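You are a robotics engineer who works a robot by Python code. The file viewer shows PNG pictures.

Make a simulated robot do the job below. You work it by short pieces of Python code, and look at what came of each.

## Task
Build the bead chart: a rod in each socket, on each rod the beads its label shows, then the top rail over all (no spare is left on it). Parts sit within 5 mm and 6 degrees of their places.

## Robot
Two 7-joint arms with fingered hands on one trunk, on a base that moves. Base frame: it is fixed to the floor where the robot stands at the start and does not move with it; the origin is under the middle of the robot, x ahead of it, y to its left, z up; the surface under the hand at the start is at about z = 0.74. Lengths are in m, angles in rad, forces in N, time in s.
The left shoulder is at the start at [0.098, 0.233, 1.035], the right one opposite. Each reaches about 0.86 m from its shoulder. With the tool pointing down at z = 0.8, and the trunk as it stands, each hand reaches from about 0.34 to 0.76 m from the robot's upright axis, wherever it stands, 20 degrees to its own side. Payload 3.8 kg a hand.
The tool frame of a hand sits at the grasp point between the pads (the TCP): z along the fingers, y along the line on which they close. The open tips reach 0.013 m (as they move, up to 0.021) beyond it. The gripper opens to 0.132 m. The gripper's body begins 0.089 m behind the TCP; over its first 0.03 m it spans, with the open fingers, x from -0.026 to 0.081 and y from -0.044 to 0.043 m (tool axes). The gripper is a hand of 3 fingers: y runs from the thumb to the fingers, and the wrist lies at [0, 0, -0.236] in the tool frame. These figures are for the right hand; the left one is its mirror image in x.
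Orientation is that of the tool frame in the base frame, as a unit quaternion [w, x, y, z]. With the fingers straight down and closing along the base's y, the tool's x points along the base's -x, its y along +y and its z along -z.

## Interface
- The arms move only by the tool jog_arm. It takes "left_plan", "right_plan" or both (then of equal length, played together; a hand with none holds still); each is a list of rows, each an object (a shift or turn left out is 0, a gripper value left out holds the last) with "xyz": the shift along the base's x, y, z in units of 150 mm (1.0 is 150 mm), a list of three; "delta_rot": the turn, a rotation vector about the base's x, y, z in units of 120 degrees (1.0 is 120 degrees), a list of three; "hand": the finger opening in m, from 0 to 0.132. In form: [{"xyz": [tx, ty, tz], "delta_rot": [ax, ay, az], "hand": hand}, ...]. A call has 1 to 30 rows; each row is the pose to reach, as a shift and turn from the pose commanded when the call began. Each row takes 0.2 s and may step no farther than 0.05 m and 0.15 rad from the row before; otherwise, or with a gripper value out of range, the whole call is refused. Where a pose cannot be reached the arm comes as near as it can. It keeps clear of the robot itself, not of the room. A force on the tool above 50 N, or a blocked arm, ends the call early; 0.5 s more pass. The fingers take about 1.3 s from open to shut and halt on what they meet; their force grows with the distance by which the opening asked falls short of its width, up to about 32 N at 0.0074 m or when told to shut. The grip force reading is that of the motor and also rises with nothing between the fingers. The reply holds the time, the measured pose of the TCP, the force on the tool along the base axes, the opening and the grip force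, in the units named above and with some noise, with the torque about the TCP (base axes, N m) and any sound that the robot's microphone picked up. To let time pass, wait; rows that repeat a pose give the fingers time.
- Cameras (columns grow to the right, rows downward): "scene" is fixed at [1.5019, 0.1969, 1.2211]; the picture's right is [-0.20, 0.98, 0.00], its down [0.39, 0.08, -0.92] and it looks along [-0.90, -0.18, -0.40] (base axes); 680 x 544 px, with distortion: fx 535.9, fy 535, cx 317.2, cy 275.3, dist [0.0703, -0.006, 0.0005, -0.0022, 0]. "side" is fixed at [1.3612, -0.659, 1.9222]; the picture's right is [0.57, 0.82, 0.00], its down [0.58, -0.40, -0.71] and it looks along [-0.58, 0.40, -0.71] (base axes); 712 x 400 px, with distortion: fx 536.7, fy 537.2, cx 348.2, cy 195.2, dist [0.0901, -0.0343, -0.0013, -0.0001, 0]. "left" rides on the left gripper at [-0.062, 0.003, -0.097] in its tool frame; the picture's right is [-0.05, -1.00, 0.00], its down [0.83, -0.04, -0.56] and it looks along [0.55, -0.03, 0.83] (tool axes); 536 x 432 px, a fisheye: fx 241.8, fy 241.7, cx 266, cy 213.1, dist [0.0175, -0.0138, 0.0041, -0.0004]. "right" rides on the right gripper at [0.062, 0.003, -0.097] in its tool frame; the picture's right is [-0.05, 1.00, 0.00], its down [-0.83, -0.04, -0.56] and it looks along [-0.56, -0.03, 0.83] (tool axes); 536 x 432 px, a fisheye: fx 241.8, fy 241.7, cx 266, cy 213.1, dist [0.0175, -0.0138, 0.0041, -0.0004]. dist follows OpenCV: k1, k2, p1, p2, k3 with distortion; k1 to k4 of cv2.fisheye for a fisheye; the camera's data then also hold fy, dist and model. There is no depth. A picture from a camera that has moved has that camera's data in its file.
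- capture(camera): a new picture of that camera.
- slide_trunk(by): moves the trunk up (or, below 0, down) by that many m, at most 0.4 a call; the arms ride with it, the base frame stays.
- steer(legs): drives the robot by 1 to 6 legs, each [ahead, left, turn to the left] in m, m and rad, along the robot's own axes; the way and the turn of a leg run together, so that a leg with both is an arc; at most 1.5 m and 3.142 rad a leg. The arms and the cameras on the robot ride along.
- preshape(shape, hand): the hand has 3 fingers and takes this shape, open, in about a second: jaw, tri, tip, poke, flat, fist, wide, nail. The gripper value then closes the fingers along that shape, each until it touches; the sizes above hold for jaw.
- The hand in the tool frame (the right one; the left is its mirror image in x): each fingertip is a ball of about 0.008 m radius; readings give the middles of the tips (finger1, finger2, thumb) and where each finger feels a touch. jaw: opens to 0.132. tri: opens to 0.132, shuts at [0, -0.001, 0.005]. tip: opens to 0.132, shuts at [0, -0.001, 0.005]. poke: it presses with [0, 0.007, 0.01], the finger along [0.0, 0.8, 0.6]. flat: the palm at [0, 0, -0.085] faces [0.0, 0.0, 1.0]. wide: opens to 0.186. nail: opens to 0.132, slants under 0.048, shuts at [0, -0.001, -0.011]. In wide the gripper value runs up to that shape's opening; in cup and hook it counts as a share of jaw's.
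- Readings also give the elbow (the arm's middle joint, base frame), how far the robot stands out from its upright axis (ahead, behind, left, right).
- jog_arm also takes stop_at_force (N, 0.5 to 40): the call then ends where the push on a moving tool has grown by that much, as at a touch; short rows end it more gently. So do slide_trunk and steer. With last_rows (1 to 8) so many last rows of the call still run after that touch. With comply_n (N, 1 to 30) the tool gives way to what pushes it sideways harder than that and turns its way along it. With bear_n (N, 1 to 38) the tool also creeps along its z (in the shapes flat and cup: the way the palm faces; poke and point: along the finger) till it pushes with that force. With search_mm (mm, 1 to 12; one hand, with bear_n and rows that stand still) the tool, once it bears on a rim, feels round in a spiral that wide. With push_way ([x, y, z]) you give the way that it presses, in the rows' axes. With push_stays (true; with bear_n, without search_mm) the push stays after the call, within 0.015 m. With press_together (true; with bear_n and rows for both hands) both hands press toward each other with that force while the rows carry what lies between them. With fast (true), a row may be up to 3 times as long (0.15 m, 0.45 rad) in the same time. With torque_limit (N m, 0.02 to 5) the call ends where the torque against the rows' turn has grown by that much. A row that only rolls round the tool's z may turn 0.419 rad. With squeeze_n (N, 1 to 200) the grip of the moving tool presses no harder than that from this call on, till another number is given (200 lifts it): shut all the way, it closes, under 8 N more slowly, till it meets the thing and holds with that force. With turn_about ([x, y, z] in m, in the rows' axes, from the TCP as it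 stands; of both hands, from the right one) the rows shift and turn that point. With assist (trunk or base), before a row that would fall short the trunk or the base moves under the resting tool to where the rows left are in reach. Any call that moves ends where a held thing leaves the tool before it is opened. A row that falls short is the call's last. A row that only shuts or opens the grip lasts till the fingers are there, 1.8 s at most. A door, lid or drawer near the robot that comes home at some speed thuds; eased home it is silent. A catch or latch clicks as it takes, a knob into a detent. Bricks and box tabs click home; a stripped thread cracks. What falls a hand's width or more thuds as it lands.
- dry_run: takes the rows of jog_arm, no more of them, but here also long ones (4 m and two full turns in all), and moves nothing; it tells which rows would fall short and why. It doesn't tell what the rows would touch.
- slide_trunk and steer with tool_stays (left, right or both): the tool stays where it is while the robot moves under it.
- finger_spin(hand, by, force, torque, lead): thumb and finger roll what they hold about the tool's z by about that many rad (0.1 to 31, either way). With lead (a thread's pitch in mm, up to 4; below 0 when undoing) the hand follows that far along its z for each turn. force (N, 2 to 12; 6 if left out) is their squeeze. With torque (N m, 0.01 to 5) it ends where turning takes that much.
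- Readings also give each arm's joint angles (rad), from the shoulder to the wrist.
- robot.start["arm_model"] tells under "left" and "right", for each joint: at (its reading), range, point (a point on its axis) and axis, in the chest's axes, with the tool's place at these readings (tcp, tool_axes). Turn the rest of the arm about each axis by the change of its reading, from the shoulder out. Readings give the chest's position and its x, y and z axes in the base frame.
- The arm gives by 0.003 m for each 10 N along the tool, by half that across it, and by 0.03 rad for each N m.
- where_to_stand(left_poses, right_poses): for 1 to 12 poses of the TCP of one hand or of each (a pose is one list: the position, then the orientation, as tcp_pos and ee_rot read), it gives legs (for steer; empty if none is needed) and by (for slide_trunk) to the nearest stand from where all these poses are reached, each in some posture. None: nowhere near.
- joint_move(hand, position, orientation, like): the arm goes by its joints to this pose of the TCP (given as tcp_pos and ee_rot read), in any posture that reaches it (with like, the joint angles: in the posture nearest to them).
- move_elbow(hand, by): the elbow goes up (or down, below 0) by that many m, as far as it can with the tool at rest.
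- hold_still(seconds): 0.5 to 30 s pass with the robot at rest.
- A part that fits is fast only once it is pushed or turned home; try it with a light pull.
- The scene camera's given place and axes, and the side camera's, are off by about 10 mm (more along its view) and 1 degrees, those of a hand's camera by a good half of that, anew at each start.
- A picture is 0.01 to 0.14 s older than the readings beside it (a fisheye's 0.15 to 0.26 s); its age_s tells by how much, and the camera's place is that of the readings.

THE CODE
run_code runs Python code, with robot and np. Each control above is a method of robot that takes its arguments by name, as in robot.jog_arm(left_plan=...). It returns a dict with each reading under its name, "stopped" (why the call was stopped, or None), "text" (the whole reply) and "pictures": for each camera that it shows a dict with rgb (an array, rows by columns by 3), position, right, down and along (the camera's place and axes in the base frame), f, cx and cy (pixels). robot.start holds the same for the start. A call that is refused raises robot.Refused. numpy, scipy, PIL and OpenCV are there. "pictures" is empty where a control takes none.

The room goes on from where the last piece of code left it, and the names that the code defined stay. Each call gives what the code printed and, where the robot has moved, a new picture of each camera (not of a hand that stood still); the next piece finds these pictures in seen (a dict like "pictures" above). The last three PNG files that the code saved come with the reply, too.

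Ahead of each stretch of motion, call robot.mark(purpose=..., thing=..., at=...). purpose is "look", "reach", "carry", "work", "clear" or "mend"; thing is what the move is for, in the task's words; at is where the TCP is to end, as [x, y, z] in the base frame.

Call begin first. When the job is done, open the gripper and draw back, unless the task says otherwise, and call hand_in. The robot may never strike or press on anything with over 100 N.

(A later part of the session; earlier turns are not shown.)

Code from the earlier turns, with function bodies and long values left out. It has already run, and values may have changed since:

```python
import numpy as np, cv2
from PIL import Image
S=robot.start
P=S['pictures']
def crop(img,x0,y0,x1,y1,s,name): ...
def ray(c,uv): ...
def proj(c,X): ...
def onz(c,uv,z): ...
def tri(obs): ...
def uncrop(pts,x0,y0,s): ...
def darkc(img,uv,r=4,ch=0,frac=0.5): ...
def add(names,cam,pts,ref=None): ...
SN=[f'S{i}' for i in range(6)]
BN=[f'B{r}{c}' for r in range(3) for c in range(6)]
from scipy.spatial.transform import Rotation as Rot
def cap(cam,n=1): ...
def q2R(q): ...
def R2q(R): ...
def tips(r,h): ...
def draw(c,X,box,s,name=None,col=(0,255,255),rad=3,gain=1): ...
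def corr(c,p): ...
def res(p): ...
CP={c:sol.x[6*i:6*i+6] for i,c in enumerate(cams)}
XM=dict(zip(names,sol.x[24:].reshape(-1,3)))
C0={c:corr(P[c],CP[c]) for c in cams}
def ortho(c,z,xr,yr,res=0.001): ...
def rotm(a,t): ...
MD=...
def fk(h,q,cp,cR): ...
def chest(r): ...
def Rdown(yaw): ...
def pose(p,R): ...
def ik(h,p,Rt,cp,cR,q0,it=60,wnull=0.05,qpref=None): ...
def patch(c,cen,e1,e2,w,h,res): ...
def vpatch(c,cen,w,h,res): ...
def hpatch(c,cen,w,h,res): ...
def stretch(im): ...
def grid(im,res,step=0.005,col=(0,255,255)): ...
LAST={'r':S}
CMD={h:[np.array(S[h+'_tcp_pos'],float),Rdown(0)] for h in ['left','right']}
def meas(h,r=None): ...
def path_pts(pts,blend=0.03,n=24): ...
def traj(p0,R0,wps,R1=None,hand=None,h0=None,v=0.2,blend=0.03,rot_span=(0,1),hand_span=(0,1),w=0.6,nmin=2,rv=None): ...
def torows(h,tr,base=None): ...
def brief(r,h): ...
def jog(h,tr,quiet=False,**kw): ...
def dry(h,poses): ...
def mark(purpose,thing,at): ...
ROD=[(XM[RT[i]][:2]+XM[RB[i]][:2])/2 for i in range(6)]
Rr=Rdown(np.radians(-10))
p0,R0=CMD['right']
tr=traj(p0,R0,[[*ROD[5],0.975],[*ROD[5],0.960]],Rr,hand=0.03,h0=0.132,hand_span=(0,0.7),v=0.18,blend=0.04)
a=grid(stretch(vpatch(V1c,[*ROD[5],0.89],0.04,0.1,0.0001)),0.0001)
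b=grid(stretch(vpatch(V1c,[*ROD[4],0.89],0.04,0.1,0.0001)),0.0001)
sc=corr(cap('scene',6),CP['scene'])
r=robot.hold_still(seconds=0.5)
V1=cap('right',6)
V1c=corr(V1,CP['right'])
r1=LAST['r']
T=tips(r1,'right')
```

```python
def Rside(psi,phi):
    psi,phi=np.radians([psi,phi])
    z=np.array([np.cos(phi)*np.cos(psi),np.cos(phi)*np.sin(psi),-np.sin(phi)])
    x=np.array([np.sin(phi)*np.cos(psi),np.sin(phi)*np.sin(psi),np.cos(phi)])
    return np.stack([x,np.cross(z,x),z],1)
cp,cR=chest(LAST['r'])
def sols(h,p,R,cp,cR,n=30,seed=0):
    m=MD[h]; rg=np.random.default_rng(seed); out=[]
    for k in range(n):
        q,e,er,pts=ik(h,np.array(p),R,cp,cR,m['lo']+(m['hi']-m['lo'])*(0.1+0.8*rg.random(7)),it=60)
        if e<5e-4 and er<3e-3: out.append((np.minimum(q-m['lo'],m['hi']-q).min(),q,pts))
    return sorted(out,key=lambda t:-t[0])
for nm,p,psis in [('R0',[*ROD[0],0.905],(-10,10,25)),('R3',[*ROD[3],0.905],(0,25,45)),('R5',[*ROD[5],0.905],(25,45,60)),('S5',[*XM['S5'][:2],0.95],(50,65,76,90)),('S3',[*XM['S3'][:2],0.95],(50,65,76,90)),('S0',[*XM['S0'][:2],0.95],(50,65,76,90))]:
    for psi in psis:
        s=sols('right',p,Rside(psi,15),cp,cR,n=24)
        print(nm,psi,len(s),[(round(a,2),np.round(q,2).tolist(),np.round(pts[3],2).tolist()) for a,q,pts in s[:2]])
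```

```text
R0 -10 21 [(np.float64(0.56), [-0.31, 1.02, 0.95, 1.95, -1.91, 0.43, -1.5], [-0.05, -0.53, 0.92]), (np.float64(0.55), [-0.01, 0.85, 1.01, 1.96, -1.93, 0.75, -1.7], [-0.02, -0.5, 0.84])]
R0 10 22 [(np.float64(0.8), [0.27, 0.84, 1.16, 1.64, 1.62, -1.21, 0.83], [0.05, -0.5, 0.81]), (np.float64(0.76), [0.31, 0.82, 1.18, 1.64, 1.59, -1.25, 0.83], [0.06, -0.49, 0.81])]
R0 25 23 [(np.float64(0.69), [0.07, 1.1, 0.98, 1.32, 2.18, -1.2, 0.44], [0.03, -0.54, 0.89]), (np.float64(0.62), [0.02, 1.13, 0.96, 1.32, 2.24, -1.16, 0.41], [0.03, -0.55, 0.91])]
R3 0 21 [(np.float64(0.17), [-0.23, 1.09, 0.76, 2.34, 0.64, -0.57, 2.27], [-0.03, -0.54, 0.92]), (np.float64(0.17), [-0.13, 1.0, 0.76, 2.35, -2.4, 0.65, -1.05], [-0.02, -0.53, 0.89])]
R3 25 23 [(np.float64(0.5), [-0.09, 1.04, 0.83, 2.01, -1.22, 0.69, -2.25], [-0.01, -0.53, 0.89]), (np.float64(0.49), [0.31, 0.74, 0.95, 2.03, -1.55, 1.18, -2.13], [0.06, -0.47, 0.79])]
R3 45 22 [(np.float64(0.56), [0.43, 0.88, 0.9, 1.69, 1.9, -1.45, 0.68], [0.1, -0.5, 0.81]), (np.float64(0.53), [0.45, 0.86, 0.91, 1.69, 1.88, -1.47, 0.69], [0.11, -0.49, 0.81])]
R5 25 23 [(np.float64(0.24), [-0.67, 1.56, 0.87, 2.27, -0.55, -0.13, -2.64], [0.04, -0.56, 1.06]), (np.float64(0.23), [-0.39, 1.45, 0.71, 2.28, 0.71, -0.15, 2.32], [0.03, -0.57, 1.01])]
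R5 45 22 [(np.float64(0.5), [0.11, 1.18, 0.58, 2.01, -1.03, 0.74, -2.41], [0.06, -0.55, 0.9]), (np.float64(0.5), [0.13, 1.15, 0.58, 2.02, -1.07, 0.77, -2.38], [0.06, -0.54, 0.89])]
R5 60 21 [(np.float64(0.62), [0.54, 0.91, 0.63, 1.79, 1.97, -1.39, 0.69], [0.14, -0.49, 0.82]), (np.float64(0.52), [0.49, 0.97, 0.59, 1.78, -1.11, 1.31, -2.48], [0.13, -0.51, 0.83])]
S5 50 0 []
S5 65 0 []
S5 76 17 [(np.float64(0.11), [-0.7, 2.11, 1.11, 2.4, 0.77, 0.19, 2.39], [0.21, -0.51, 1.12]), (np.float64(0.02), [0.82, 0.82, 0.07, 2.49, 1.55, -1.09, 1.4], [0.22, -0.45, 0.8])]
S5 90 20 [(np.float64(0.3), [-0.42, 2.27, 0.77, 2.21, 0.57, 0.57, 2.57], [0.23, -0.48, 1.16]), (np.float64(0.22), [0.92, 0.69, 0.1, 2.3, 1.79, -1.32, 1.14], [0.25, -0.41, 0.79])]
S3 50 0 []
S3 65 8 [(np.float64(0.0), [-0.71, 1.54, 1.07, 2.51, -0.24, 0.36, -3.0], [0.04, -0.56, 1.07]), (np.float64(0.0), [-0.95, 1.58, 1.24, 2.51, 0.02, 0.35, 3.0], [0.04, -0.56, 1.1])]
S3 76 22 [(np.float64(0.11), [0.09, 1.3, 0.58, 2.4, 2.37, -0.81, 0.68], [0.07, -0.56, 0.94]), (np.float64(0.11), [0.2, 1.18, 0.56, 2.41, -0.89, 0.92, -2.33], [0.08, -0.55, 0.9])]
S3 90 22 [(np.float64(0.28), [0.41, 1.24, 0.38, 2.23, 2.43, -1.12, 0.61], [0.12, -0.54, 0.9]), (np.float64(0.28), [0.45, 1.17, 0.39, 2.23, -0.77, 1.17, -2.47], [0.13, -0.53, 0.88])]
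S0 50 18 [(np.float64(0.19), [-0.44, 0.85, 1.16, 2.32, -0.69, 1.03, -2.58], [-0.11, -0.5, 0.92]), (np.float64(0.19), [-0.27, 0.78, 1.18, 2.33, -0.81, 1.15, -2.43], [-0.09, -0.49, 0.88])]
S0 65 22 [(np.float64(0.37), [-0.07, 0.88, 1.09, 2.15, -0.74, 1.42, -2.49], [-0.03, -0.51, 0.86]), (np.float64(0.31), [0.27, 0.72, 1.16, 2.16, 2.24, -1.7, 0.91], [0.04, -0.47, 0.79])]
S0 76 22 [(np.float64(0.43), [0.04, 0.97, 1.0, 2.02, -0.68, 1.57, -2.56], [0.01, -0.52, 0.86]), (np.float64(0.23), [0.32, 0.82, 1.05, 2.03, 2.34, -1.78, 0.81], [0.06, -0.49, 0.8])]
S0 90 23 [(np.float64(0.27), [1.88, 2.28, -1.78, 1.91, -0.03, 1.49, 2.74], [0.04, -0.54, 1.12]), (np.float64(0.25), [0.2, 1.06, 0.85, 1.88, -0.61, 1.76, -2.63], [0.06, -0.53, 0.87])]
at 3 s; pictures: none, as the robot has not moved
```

```python
print(onz(C0['side'],[(165,148),(169,134),(348,83),(407,65),(466,62)],0.0))
print(onz(C0['scene'],[(440,283),(600,292),(200,232)],0.0))
def stand(cp,cR,x,y,th):
    Rz=rotm([0,0,1],th); return Rz@cp+[x,y,0],Rz@cR
qs=np.array([0.3,0.9,0.8,1.9,1.9,-1.0,0.7])
for bx,by in [(-0.15,0),(-0.2,0),(-0.22,-0.05),(-0.25,0)]:
    c2,R2=stand(cp,cR,bx,by,0); print('stand',bx,by)
    for nm,p,psi in [('R5',[*ROD[5],0.868],-20),('R5back',[ROD[5][0]-0.07,ROD[5][1]+0.02,0.92],-20),('R0',[*ROD[0],0.868],-20),('S5',[*XM['S5'][:2],0.91],25),('S5back',[XM['S5'][0]-0.05,XM['S5'][1]-0.025,0.88],25),('S0',[*XM['S0'][:2],0.91],15),('S0back',[XM['S0'][0]-0.05,XM['S0'][1]-0.02,0.88],15)]:
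        q,e,er,pts=ik('right',np.array(p),Rside(psi,12),c2,R2,qs)
        print('  ',nm,round(e,4),np.round(q,2),np.round(pts[3],2),np.round(pts[5],2),round(np.linalg.norm(pts[5]-pts[1]),2))
```

```text
[[-1.0587 -0.2078  0.    ]
 [-1.1597 -0.1444  0.    ]
 [-0.9863  0.9528  0.    ]
 [-0.9263  1.3752  0.    ]
 [-0.7263  1.7002  0.    ]]
[[-1.2782  0.3577  0.    ]
 [-1.3104  1.1753  0.    ]
 [-1.8684 -1.29    0.    ]]
stand -0.15 0
   R5 0.0 [ 0.85  0.24  0.21  2.07 -0.32 -1.11  1.93] [ 0.07 -0.29  0.72] [ 0.29 -0.26  0.92] 0.37
   R5back 0.0 [ 0.82  0.41  0.08  2.37 -0.29 -1.45  2.04] [ 0.06 -0.34  0.73] [ 0.22 -0.24  0.97] 0.29
   R0 0.0 [ 0.54  0.8   0.65  1.7   0.57 -0.73  1.68] [-0.02 -0.47  0.79] [ 0.24 -0.56  0.92] 0.45
   S5 0.0001 [ 0.9   0.42 -0.34  2.43  0.07 -1.28  2.01] [ 0.09 -0.32  0.74] [ 0.18 -0.15  0.96] 0.27
   S5back 0.0159 [ 0.54 -0.39  0.    2.51  0.18 -1.24  1.02] [-0.07 -0.1   0.72] [ 0.15 -0.17  0.92] 0.25
   S0 0.0001 [-0.03  0.9   0.65  2.51  0.88 -0.66  1.88] [-0.16 -0.51  0.85] [ 0.1  -0.41  0.96] 0.25
   S0back 0.0005 [-0.55  1.06  0.7   2.51  0.25 -0.2   2.54] [-0.23 -0.53  0.97] [ 0.05 -0.43  0.93] 0.25
stand -0.2 0
   R5 0.0 [ 0.97  0.26  0.22  1.88 -0.33 -1.03  1.95] [ 0.05 -0.28  0.74] [ 0.29 -0.26  0.92] 0.41
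   R5back 0.0 [ 0.92  0.41  0.08  2.2  -0.29 -1.37  2.05] [ 0.04 -0.33  0.74] [ 0.22 -0.24  0.97] 0.34
   R0 0.0 [ 0.7   0.83  0.56  1.53  0.52 -0.69  1.67] [-0.02 -0.47  0.8 ] [ 0.24 -0.56  0.92] 0.49
   S5 0.0 [ 0.97  0.42 -0.28  2.27  0.14 -1.18  1.97] [ 0.06 -0.32  0.75] [ 0.18 -0.15  0.96] 0.32
   S5back 0.0 [ 0.75  0.36 -0.24  2.42  0.12 -1.15  1.86] [-0.01 -0.32  0.72] [ 0.13 -0.17  0.93] 0.27
   S0 0.0001 [ 0.24  0.85  0.55  2.39  0.89 -0.81  1.77] [-0.15 -0.49  0.81] [ 0.1  -0.41  0.96] 0.28
   S0back 0.0 [ 0.03  0.72  0.65  2.44  1.05 -0.7   1.54] [-0.22 -0.47  0.8 ] [ 0.05 -0.43  0.93] 0.27
stand -0.22 -0.05
   R5 0.0 [ 1.04  0.17  0.16  1.8  -0.47 -1.03  2.  ] [ 0.05 -0.3   0.74] [ 0.29 -0.26  0.92] 0.43
   R5back 0.0 [ 1.    0.31 -0.02  2.11 -0.43 -1.38  2.07] [ 0.04 -0.34  0.75] [ 0.22 -0.24  0.97] 0.36
   R0 0.0 [ 0.77  0.73  0.52  1.61  0.35 -0.77  1.74] [-0.02 -0.49  0.78] [ 0.24 -0.56  0.92] 0.47
   S5 0.0 [ 1.06  0.3  -0.36  2.14  0.03 -1.17  1.98] [ 0.06 -0.32  0.75] [ 0.18 -0.15  0.96] 0.35
   S5back 0.0 [ 0.85  0.26 -0.34  2.31 -0.01 -1.16  1.88] [-0.01 -0.33  0.72] [ 0.13 -0.17  0.93] 0.31
   S0 0.0 [ 0.42  0.79  0.38  2.44  0.67 -0.94  1.88] [-0.12 -0.52  0.78] [ 0.1  -0.41  0.96] 0.27
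   S0back 0.0 [ 0.19  0.67  0.49  2.51  0.78 -0.83  1.71] [-0.2  -0.5   0.77] [ 0.05 -0.43  0.93] 0.25
stand -0.25 0
   R5 0.0001 [ 1.09  0.27  0.23  1.67 -0.36 -0.94  1.97] [ 0.04 -0.27  0.76] [ 0.29 -0.26  0.92] 0.46
   R5back 0.0 [ 1.02  0.4   0.09  2.01 -0.3  -1.27  2.06] [ 0.02 -0.32  0.76] [ 0.22 -0.24  0.97] 0.38
   R0 0.0001 [ 0.86  0.86  0.47  1.33  0.5  -0.62  1.64] [-0.02 -0.46  0.82] [ 0.24 -0.56  0.92] 0.52
   S5 0.0 [ 1.06  0.43 -0.26  2.09  0.2  -1.08  1.94] [ 0.03 -0.31  0.76] [ 0.18 -0.15  0.96] 0.36
   S5back 0.0 [ 0.85  0.39 -0.21  2.26  0.19 -1.08  1.86] [-0.03 -0.32  0.73] [ 0.13 -0.17  0.93] 0.32
   S0 0.0 [ 0.4   0.9   0.43  2.25  0.85 -0.8   1.78] [-0.15 -0.49  0.81] [ 0.1  -0.41  0.96] 0.32
   S0back 0.0 [ 0.19  0.79  0.55  2.32  0.97 -0.72  1.61] [-0.22 -0.48  0.8 ] [ 0.05 -0.43  0.93] 0.3
at 3 s; pictures: none, as the robot has not moved
```

```python
mark('reach','rod',[*ROD[5],0.868])
r=robot.steer(legs=[[-0.25,0,0]]); LAST['r']=r
print(r['text'])
```

```text
t: 5.7
left_tcp_pos: [0.2401, 0.2476, 1.0487]
left_ee_rot: [0.0, 0.002, 1.0, 0.001]
left_wrist_force: [0.8, 0.2, -0.1]
left_wrist_torque: [0.0, 0.01, -0.01]
left_grip_width: 0.1319
left_grip_force: 0.1
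left_shape: jaw
left_fingertips: [[-0.0112, 0.0734, 0.0051], [0.0117, 0.0738, 0.0044], [0.0001, -0.0747, 0.0043]]
left_joint angles: [2.313, 1.342, -1.108, 1.637, -1.19, 2.009, -0.635]
left_elbow: [0.0618, 0.4459, 1.1468]
right_tcp_pos: [0.2509, -0.3463, 0.9602]
right_ee_rot: [0.001, 0.089, 0.996, -0.001]
right_wrist_force: [0.0, 1.1, -0.5]
right_wrist_torque: [0.0, 0.0, 0.03]
right_grip_width: 0.0304
right_grip_force: 0.1
right_shape: tri
right_fingertips: [[0.0124, 0.0231, 0.0053], [-0.0118, 0.0234, 0.0046], [-0.0001, -0.0236, 0.0043]]
right_joint angles: [1.977, 1.546, -1.007, 1.696, 1.817, -1.873, -0.716]
right_elbow: [0.0139, -0.5027, 1.1014]
trunk travel left (down, up): [-0.326, 0.156]
robot x, y, heading: [-0.2521, -0.0013, -0.008]
stands out: [0.58, 0.284, 0.517, 0.566]
chest position: [-0.2013, 0.0012, 1.0261]
chest axes: [[0.8584, -0.0036, -0.513], [0.0042, 1.0, 0.0], [0.513, -0.0021, 0.8584]]
at 6 s; pictures: scene, right, left, side
```

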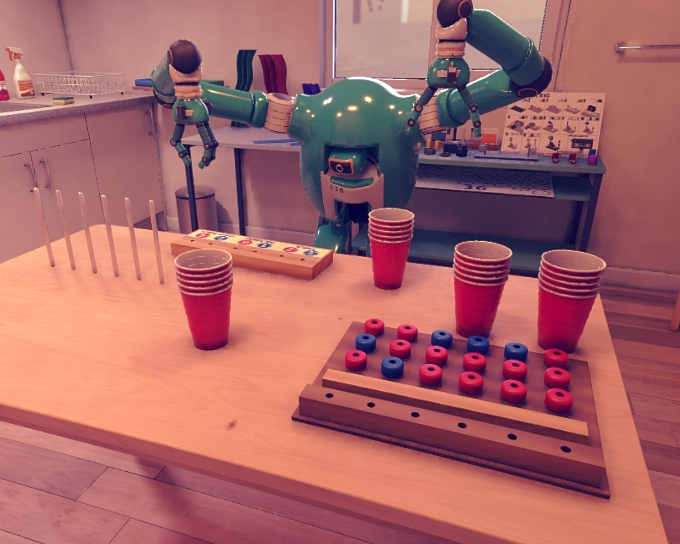

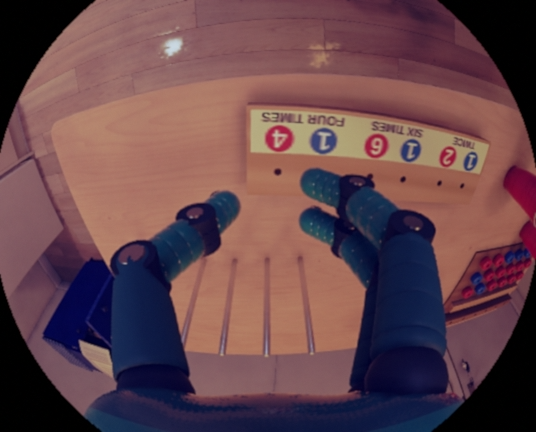

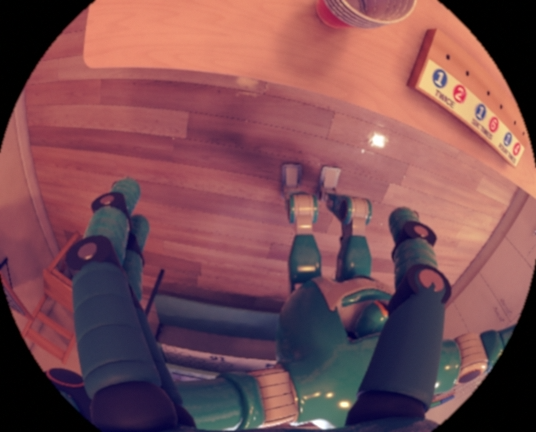

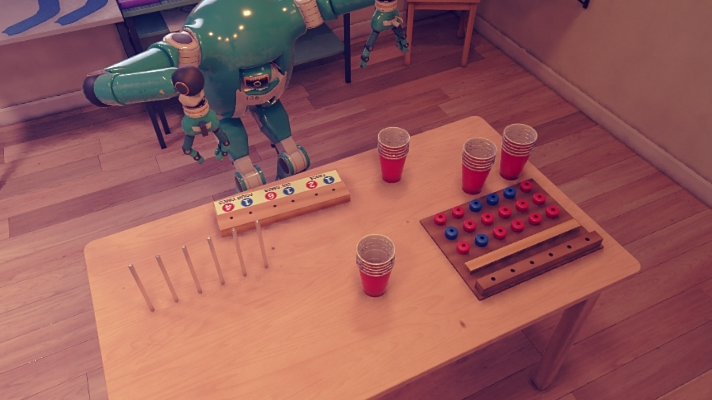

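```python
V2=cap('right',6); r2=LAST['r']; V2L=cap('left',6)
CMD['right']=[np.array([0.2520,-0.3455,0.9601]),Rdown(np.radians(-10.1))]
CMD['left']=[np.array([0.2405,0.2476,1.0484]),Rdown(np.radians(-0.1))]
cp,cR=chest(LAST['r'])
def Rz_(a): return rotm([0,0,1],a)
PSI_P=-20; PHI=12
Rp=Rside(PSI_P,PHI)
ZG=0.868
pre=np.array([*ROD[5],ZG])-0.06*np.array([np.cos(np.radians(PSI_P)),np.sin(np.radians(PSI_P)),0])
p0,R0=CMD['right']
def reorient(p0,R0,p1,R1,sign,N,mid=None):
    z0,z1=R0[:,2],R1[:,2]; ax=np.cross(z0,z1); an=np.arctan2(np.linalg.norm(ax),z0@z1); ax/=np.linalg.norm(ax)
    Rs=rotm(ax,an)@R0; D=Rs.T@R1; roll=np.arctan2(D[1,0],D[0,0])
    if sign>0 and roll<0: roll+=2*np.pi
    if sign<0 and roll>0: roll-=2*np.pi
    out=[]
    t=np.linspace(0,N,N*20+1); vel=np.sin(np.minimum(1,np.minimum(t,N-t)/2.0)*np.pi/2)
    u=np.r_[0,np.cumsum((vel[1:]+vel[:-1])/2)]; u=(u/u[-1])[::20]
    mid=(p0+p1)/2 if mid is None else np.array(mid)
    for s in u[1:]:
        out.append(((1-s)**2*p0+2*s*(1-s)*mid+s*s*p1,rotm(ax,an*s)@R0@rotm([0,0,1],roll*s),None))
    return out,roll,an
for sign in (1,-1):
    tr,roll,an=reorient(p0,R0,pre,Rp,sign,28,mid=[0.37,-0.33,0.92])
    print('roll',roll,'pitch',an,max(np.linalg.norm(Rot.from_matrix(b[1]@a[1].T).as_rotvec()) for a,b in zip(tr[:-1],tr[1:])))
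    q=np.array(LAST['r']['right_joint angles'])
    for k,(p,R,g) in enumerate(tr):
        q,e,er,pts=ik('right',p,R,cp,cR,q)
        if k%4==3: print(k,np.round(q,2),round(e,4),round(er,3),np.round(pts[3],2))
    try:
        r=robot.dry_run(right_plan=torows('right',tr)); print(r['text'])
    except robot.Refused as e: print('REF',e)
```

```text
roll 3.3143802495372316 pitch 1.3613568165555772 0.13496255468373403
3 [ 1.97  1.55 -1.03  1.78  1.68 -1.75 -0.28] 0.0 0.0 [ 0.01 -0.5   1.1 ]
7 [ 1.93  1.55 -1.05  1.87  1.48 -1.6   0.3 ] 0.0 0.0 [ 0.01 -0.5   1.09]
11 [ 1.87  1.54 -1.06  1.96  1.24 -1.49  0.9 ] 0.0 0.0 [ 0.02 -0.5   1.08]
15 [ 1.77  1.5  -1.06  2.02  0.95 -1.41  1.53] 0.0 0.0 [ 0.02 -0.5   1.06]
19 [ 1.64  1.43 -1.04  2.04  0.61 -1.38  2.14] 0.0 0.0 [ 0.03 -0.5   1.03]
23 [ 1.47  1.32 -0.98  2.    0.25 -1.37  2.71] 0.0 0.0 [ 0.04 -0.49  0.99]
27 [ 1.21  1.11 -0.71  1.91 -0.11 -1.32  3.  ] 0.0 0.0 [ 0.04 -0.47  0.9 ]
every row is in reach
right fingertips at the last pose, as now bent (base frame): [[0.449, -0.348, 0.879], [0.445, -0.346, 0.856], [0.462, -0.302, 0.868]]
roll -2.9688050576423546 pitch 1.3613568165555772 0.12302183188346366
3 [ 1.95  1.55 -1.    1.78  1.67 -1.76 -1.05] 0.0 0.0 [ 0.01 -0.5   1.1 ]
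7 [ 1.91  1.55 -1.01  1.87  1.48 -1.62 -1.43] 0.0 0.0 [ 0.01 -0.5   1.09]
11 [ 1.87  1.54 -1.06  1.96  1.24 -1.49 -1.77] 0.0 0.0 [ 0.02 -0.5   1.08]
15 [ 1.84  1.51 -1.14  2.02  0.96 -1.38 -2.07] 0.0 0.0 [ 0.02 -0.5   1.07]
19 [ 1.81  1.46 -1.26  2.04  0.64 -1.32 -2.34] 0.0 0.0 [ 0.03 -0.49  1.06]
23 [ 1.79  1.39 -1.4   2.01  0.3  -1.31 -2.6 ] 0.0 0.0 [ 0.05 -0.48  1.04]
27 [ 1.79  1.31 -1.53  1.92  0.04 -1.33 -2.8 ] 0.0001 0.0 [ 0.07 -0.47  1.03]
every row is in reach
right fingertips at the last pose, as now bent (base frame): [[0.449, -0.348, 0.879], [0.445, -0.346, 0.856], [0.462, -0.302, 0.868]]
at 6 s; pictures: scene, side
```

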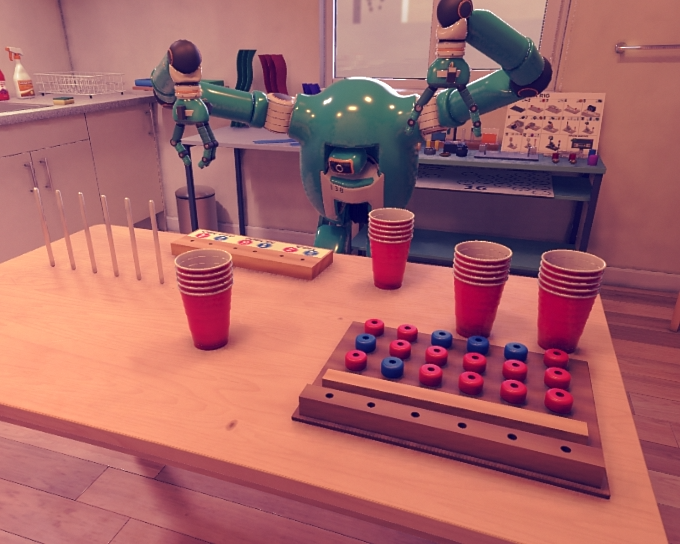

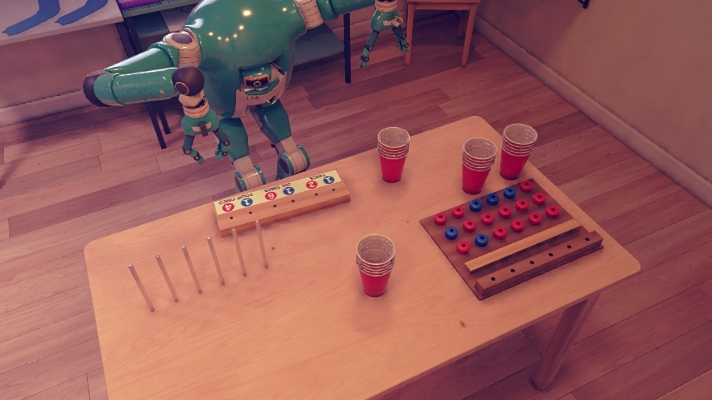

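```python
def hd(psi): return np.array([np.cos(np.radians(psi)),np.sin(np.radians(psi)),0])
tr,roll,an=reorient(p0,R0,pre,Rp,1,27,mid=[0.37,-0.33,0.92])
PSI_S={5:25,4:22,3:20,2:18,1:15,0:12}
seq=[(p,R) for p,R,g in tr[2::6]]+[(pre,Rp)]
for i in (5,3,0):
    s=XM[SN[i]]; Rs_=Rside(PSI_S[i],PHI)
    seq+=[(np.array([*ROD[i],ZG])-0.06*hd(PSI_P),Rp),([*ROD[i],ZG],Rp),([*ROD[i],ZG+0.05],Rp),([*s[:2],ZG+0.05],Rs_),([*s[:2],ZG+0.008],Rs_),(np.array([*s[:2],ZG+0.01])-0.05*hd(PSI_S[i]),Rs_)]
r=dry('right',seq)
if 'every row is in reach' in r['text']:
    tr=[(p,R,0.034) for p,R,g in tr]+[(pre,Rp,0.034)]*2
    r=jog('right',tr); print(r['right_joint angles'],r['right_elbow'],r['right_fingertips'],r['chest position'])
```

```text
Traceback (most recent call last):
  File "code22", line 9, in <module>
    r=dry('right',seq)
  File "code13", line 59, in dry
    r=robot.dry_run(**{h+'_plan':torows(h,[(np.array(p),R,None) for p,R in poses])}); print(r['text']); return r
Refused: row 22 goes too far
at 6 s; pictures: scene, side
```

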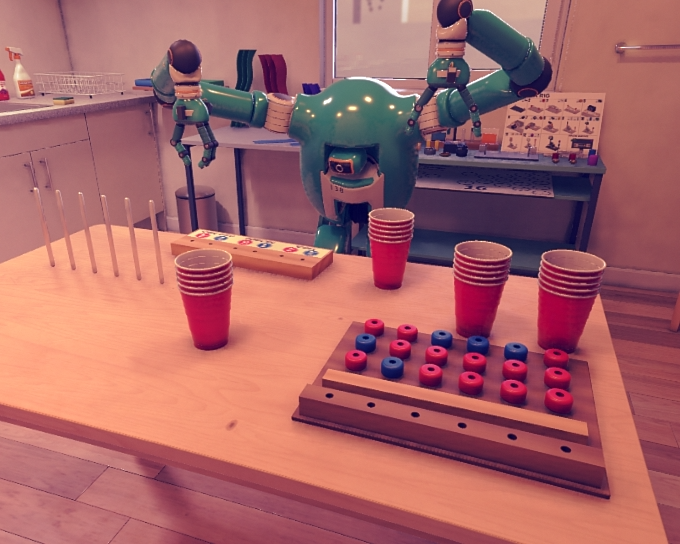

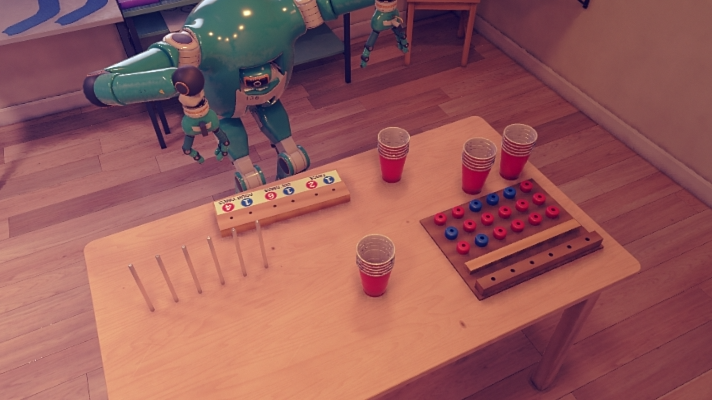

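```python
def torows(h,tr,base=None):
    p0,R0=base or CMD[h]; rows=[]; prev=np.zeros(3)
    for p,R,g in tr:
        rv=Rot.from_matrix(R@R0.T).as_rotvec(); n=np.linalg.norm(rv)
        if n>1e-6:
            alt=rv*(1-2*np.pi/n)
            if np.linalg.norm(alt-prev)<np.linalg.norm(rv-prev): rv=alt
        prev=rv
        row={'xyz':[float(x) for x in (p-p0)/0.15],'delta_rot':[float(x) for x in rv/np.radians(120)]}
        if g is not None: row['hand']=float(g)
        rows.append(row)
    return rows
print([round(np.linalg.norm(x['delta_rot'])*120) for x in torows('right',tr)])
ok=True
for part in (seq[:18],seq[:6]+seq[18:]):
    r=dry('right',part); ok&='every row is in reach' in r['text']
if ok:
    tr=[(p,R,0.034) for p,R,g in tr]+[(pre,Rp,0.034)]*2
    r=jog('right',tr); print(r['right_joint angles'],r['right_elbow'],r['right_fingertips'],r['chest position'])
```

```text
[3, 10, 18, 26, 34, 42, 50, 58, 66, 74, 82, 89, 97, 105, 112, 120, 127, 134, 141, 148, 155, 162, 168, 174, 180, 186, 188]
every row is in reach
right fingertips at the last pose, as now bent (base frame): [[0.331, -0.209, 0.889], [0.326, -0.211, 0.866], [0.311, -0.166, 0.878]]
every row is in reach
right fingertips at the last pose, as now bent (base frame): [[0.282, -0.381, 0.889], [0.277, -0.382, 0.866], [0.269, -0.336, 0.878]]
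t=11.5 right p=[ 0.4486 -0.3232  0.8705] err_mm=[-1.3 -0.4  2.5] rot_err=[ 0.002 -0.001 -0.001] F=[0.7, -0.1, 0.3] T=[0.02, -0.01, 0.01] w=0.0338 gf=0.1 stop=None
    left_mean force: [0.24, -0.28, -0.03] | right_mean force: [-0.24, 0.16, 0.27] | right joints allow a turn about the tool's z of: [1.92, -6.283]
[1.161, 1.061, -0.625, 1.906, -0.131, -1.312, 2.93] [0.0314, -0.4613, 0.8875] [[0.0124, 0.0252, 0.0047], [-0.0116, 0.0252, 0.0048], [-0.0009, -0.0259, 0.0033]] [-0.2014, 0.0012, 1.0262]
at 12 s; pictures: scene, right, side
```

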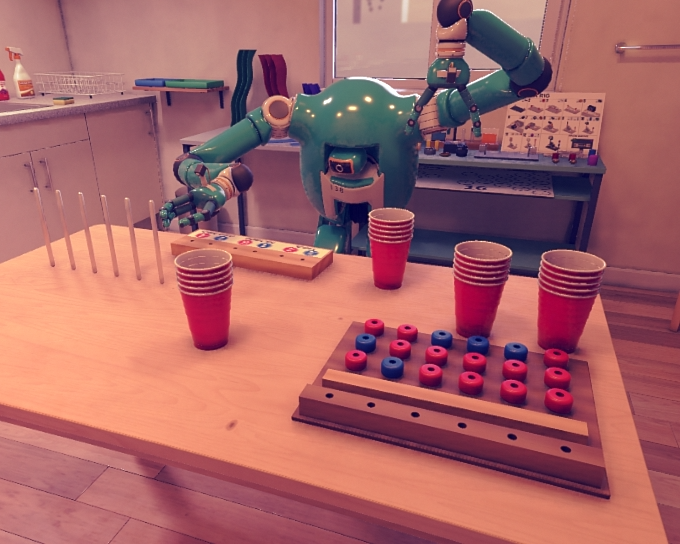

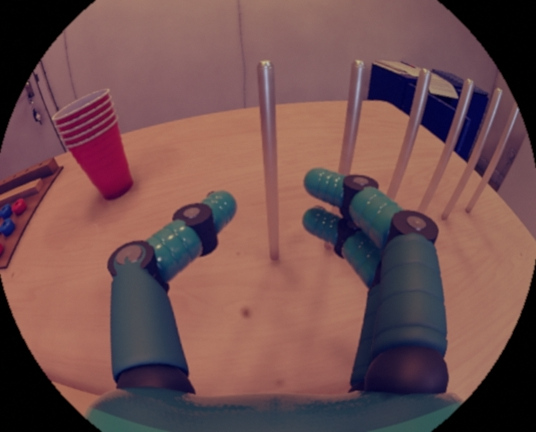

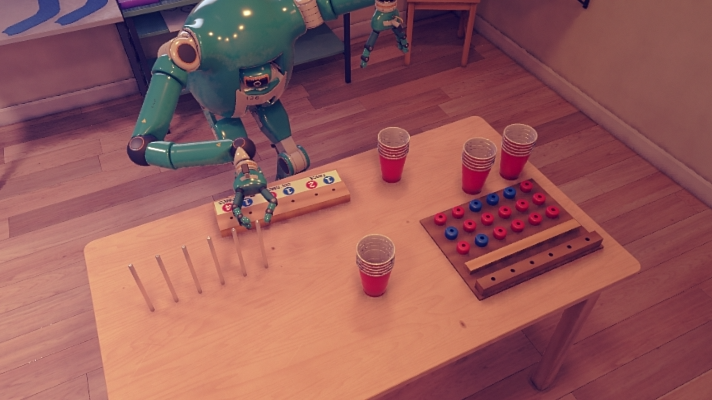

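```python
V3=cap('right',6); r3=LAST['r']
def outline(c,a,b,rad,n=12):
    a=np.array(a);b=np.array(b); ax=(b-a)/np.linalg.norm(b-a); out=[]
    for t in np.linspace(0,1,n):
        p=a+(b-a)*t; s=np.cross(ax,p-c['position']); s/=np.linalg.norm(s); out+=[p+s*rad,p-s*rad]
    return np.array(out)
def circle(cen,rad,n=12,ax=(0,0,1)):
    ax=np.array(ax,float); e1=np.cross(ax,[1,0,0.01]); e1/=np.linalg.norm(e1); e2=np.cross(ax,e1)
    t=np.linspace(0,2*np.pi,n,endpoint=False); return np.array(cen)+rad*(np.cos(t)[:,None]*e1+np.sin(t)[:,None]*e2)
def rodpts(c,a,b): 
    ax=(np.array(b)-a)/np.linalg.norm(np.array(b)-a)
    return np.r_[outline(c,a+ax*0.002,b-ax*0.002,0.005),circle(b,0.003,8,ax),circle(a+ax*0.002,0.005,10,ax)]
V3c=corr(V3,CP['right'])
pts=np.vstack([rodpts(V3c,np.array([*ROD[i],0.741]),np.array([*ROD[i],0.931])) for i in range(6)]+[tips(r3,'right'),[XM['kn1']]])
draw(V3c,pts,(200,45,530,330),4.2,'a.png',gain=1.5,rad=2)
V2c=corr(V2,CP['right'])
pts=np.vstack([rodpts(V2c,np.array([*ROD[i],0.741]),np.array([*ROD[i],0.931])) for i in range(6)]+[tips(r2,'right')]+[circle(XM[n],0.005) for n in SN])
draw(V2c,pts,(170,130,500,365),4.2,'b.png',gain=1.5,rad=2)
```

```text
at 12 s; pictures: a.png, b.png
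```

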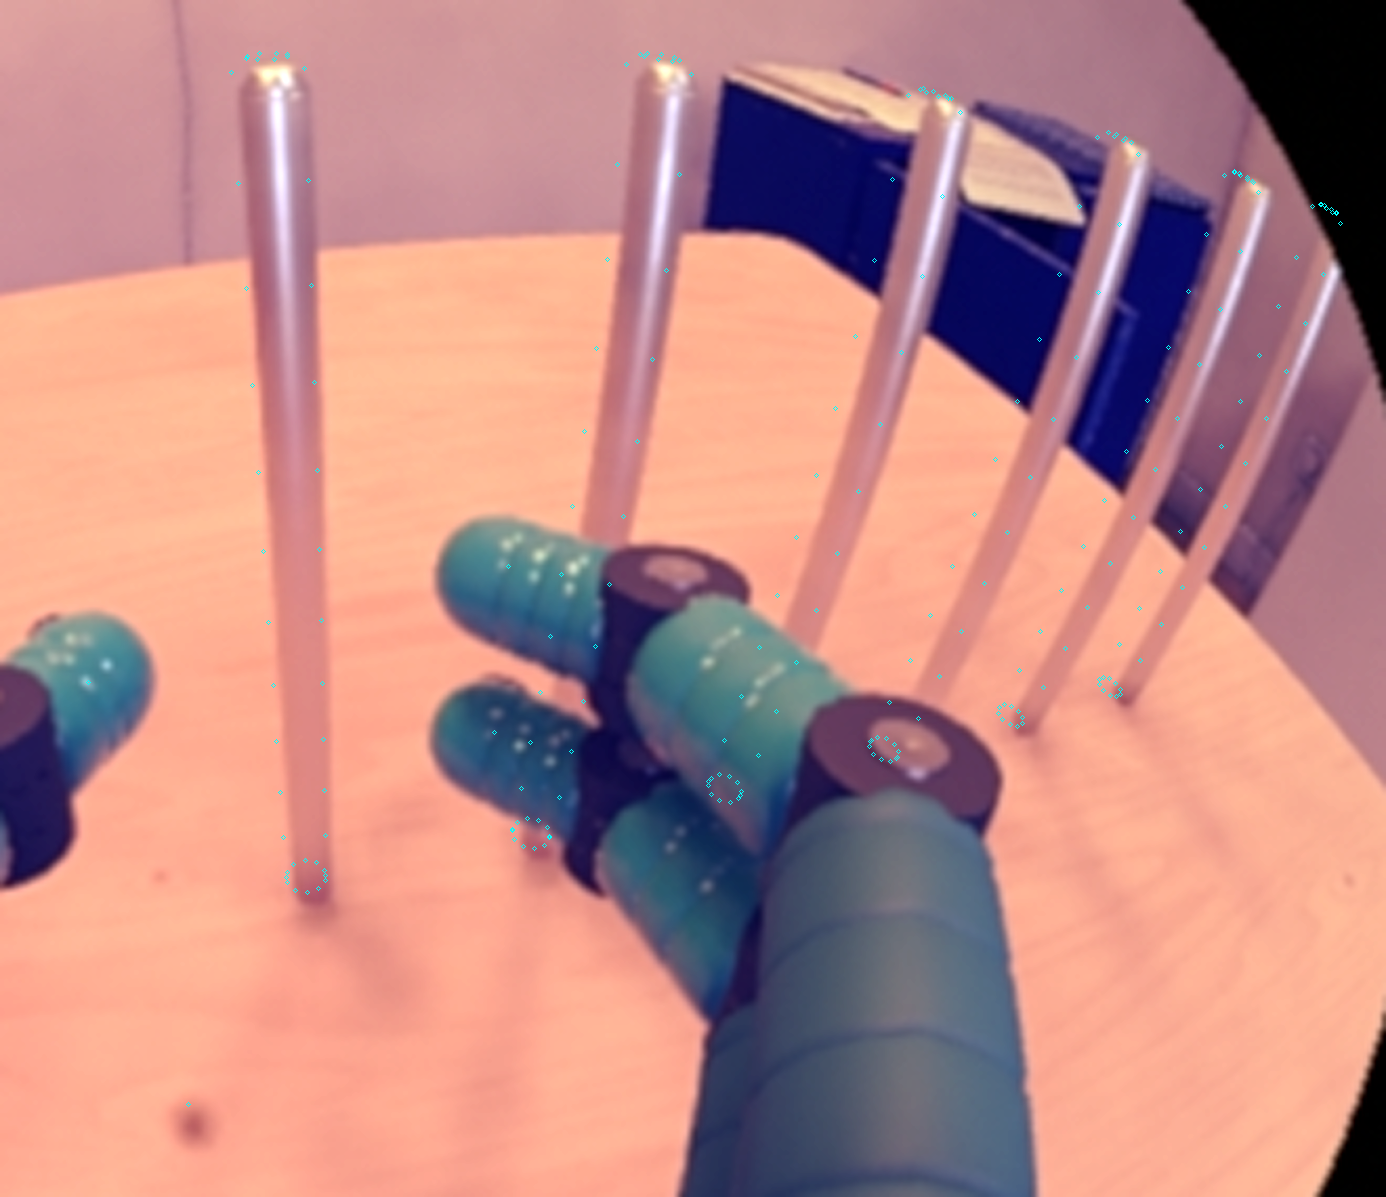

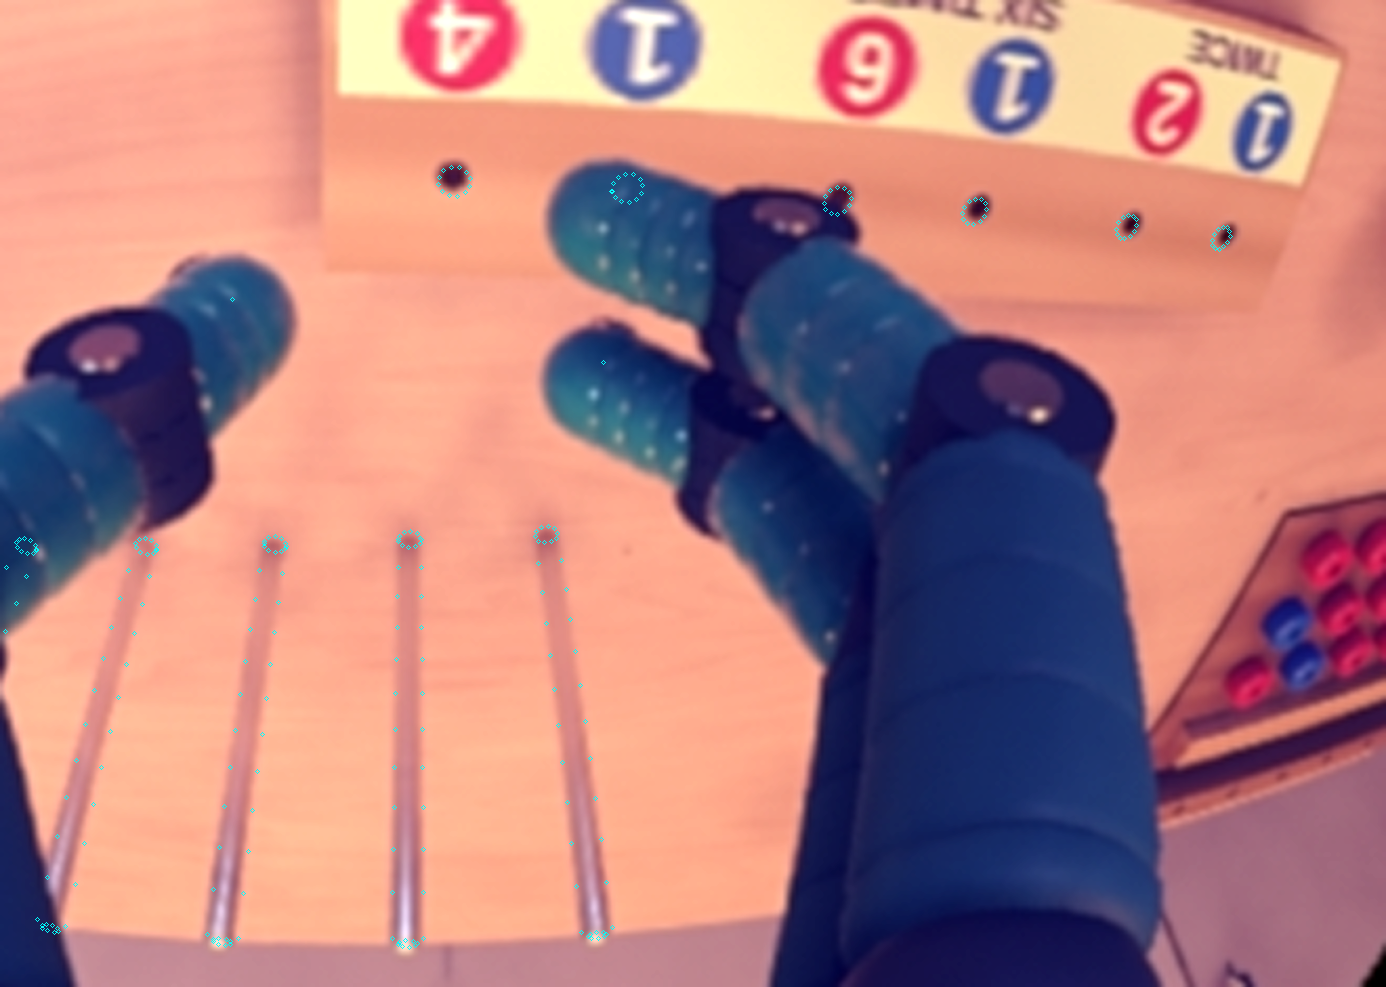

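```python
from scipy.ndimage import map_coordinates, gaussian_filter1d
from scipy.spatial import ConvexHull
a=grid(stretch(vpatch(V3c,[*ROD[5],0.92],0.03,0.04,0.00005)),0.00005,0.002)
b=grid(stretch(vpatch(V3c,[*ROD[5],0.75],0.03,0.04,0.00005)),0.00005,0.002)
Image.fromarray(np.hstack([a,b])).save('a.png')
# mount as seen from readings
def camR(c): return np.stack([c['right'],c['down'],c['along']],1)
for c,r in [(P['right'],S),(V1,r1),(V2,r2),(V3,r3)]:
    p,R=meas('right',r); print(R.T@(c['position']-p),(R.T@camR(c)).T.ravel())
for c,r in [(P['left'],S),(V2L,r2)]:
    p,R=meas('left',r); print(R.T@(c['position']-p),(R.T@camR(c)).T.ravel())
for r in [S,r1,r2,r3]:
    x,R,_,_=fk('right',r['right_joint angles'],*chest(r)); p,Rm=meas('right',r); print((x-p)*1000,Rot.from_matrix(R@Rm.T).as_rotvec())
```

```text
[ 0.0629  0.0041 -0.099 ] [-0.0531  0.9986  0.0015 -0.8317 -0.0434 -0.5536 -0.5528 -0.0307  0.8328]
[ 0.0631  0.0021 -0.0991] [-0.0505  0.9988 -0.0003 -0.8313 -0.0422 -0.5542 -0.5535 -0.0278  0.8325]
[ 0.0617  0.0034 -0.0991] [-0.052   0.9986 -0.0006 -0.8315 -0.0436 -0.5538 -0.5532 -0.0284  0.8327]
[ 0.0628  0.0031 -0.0969] [-0.0526  0.9987 -0.0009 -0.8311 -0.0443 -0.5543 -0.5536 -0.0284  0.8323]
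[-0.0628  0.003  -0.096 ] [-0.0528 -0.9986 -0.001   0.8307 -0.0435 -0.5549  0.5541 -0.0301  0.8319]
[-0.0627  0.0024 -0.0966] [-0.051  -0.9987 -0.0037  0.8315 -0.0404 -0.554   0.5531 -0.0314  0.8325]
[-1.6344 -0.0938  0.521 ] [-0.002   0.003   0.0002]
[ 0.371  -0.4939  0.6207] [-0.0004  0.0006  0.0003]
[1.9762 1.08   0.4442] [ 0.0025  0.0018 -0.0001]
[1.5876 0.9666 0.2133] [-0.0014 -0.0005 -0.0001]
at 12 s; pictures: a.png
```

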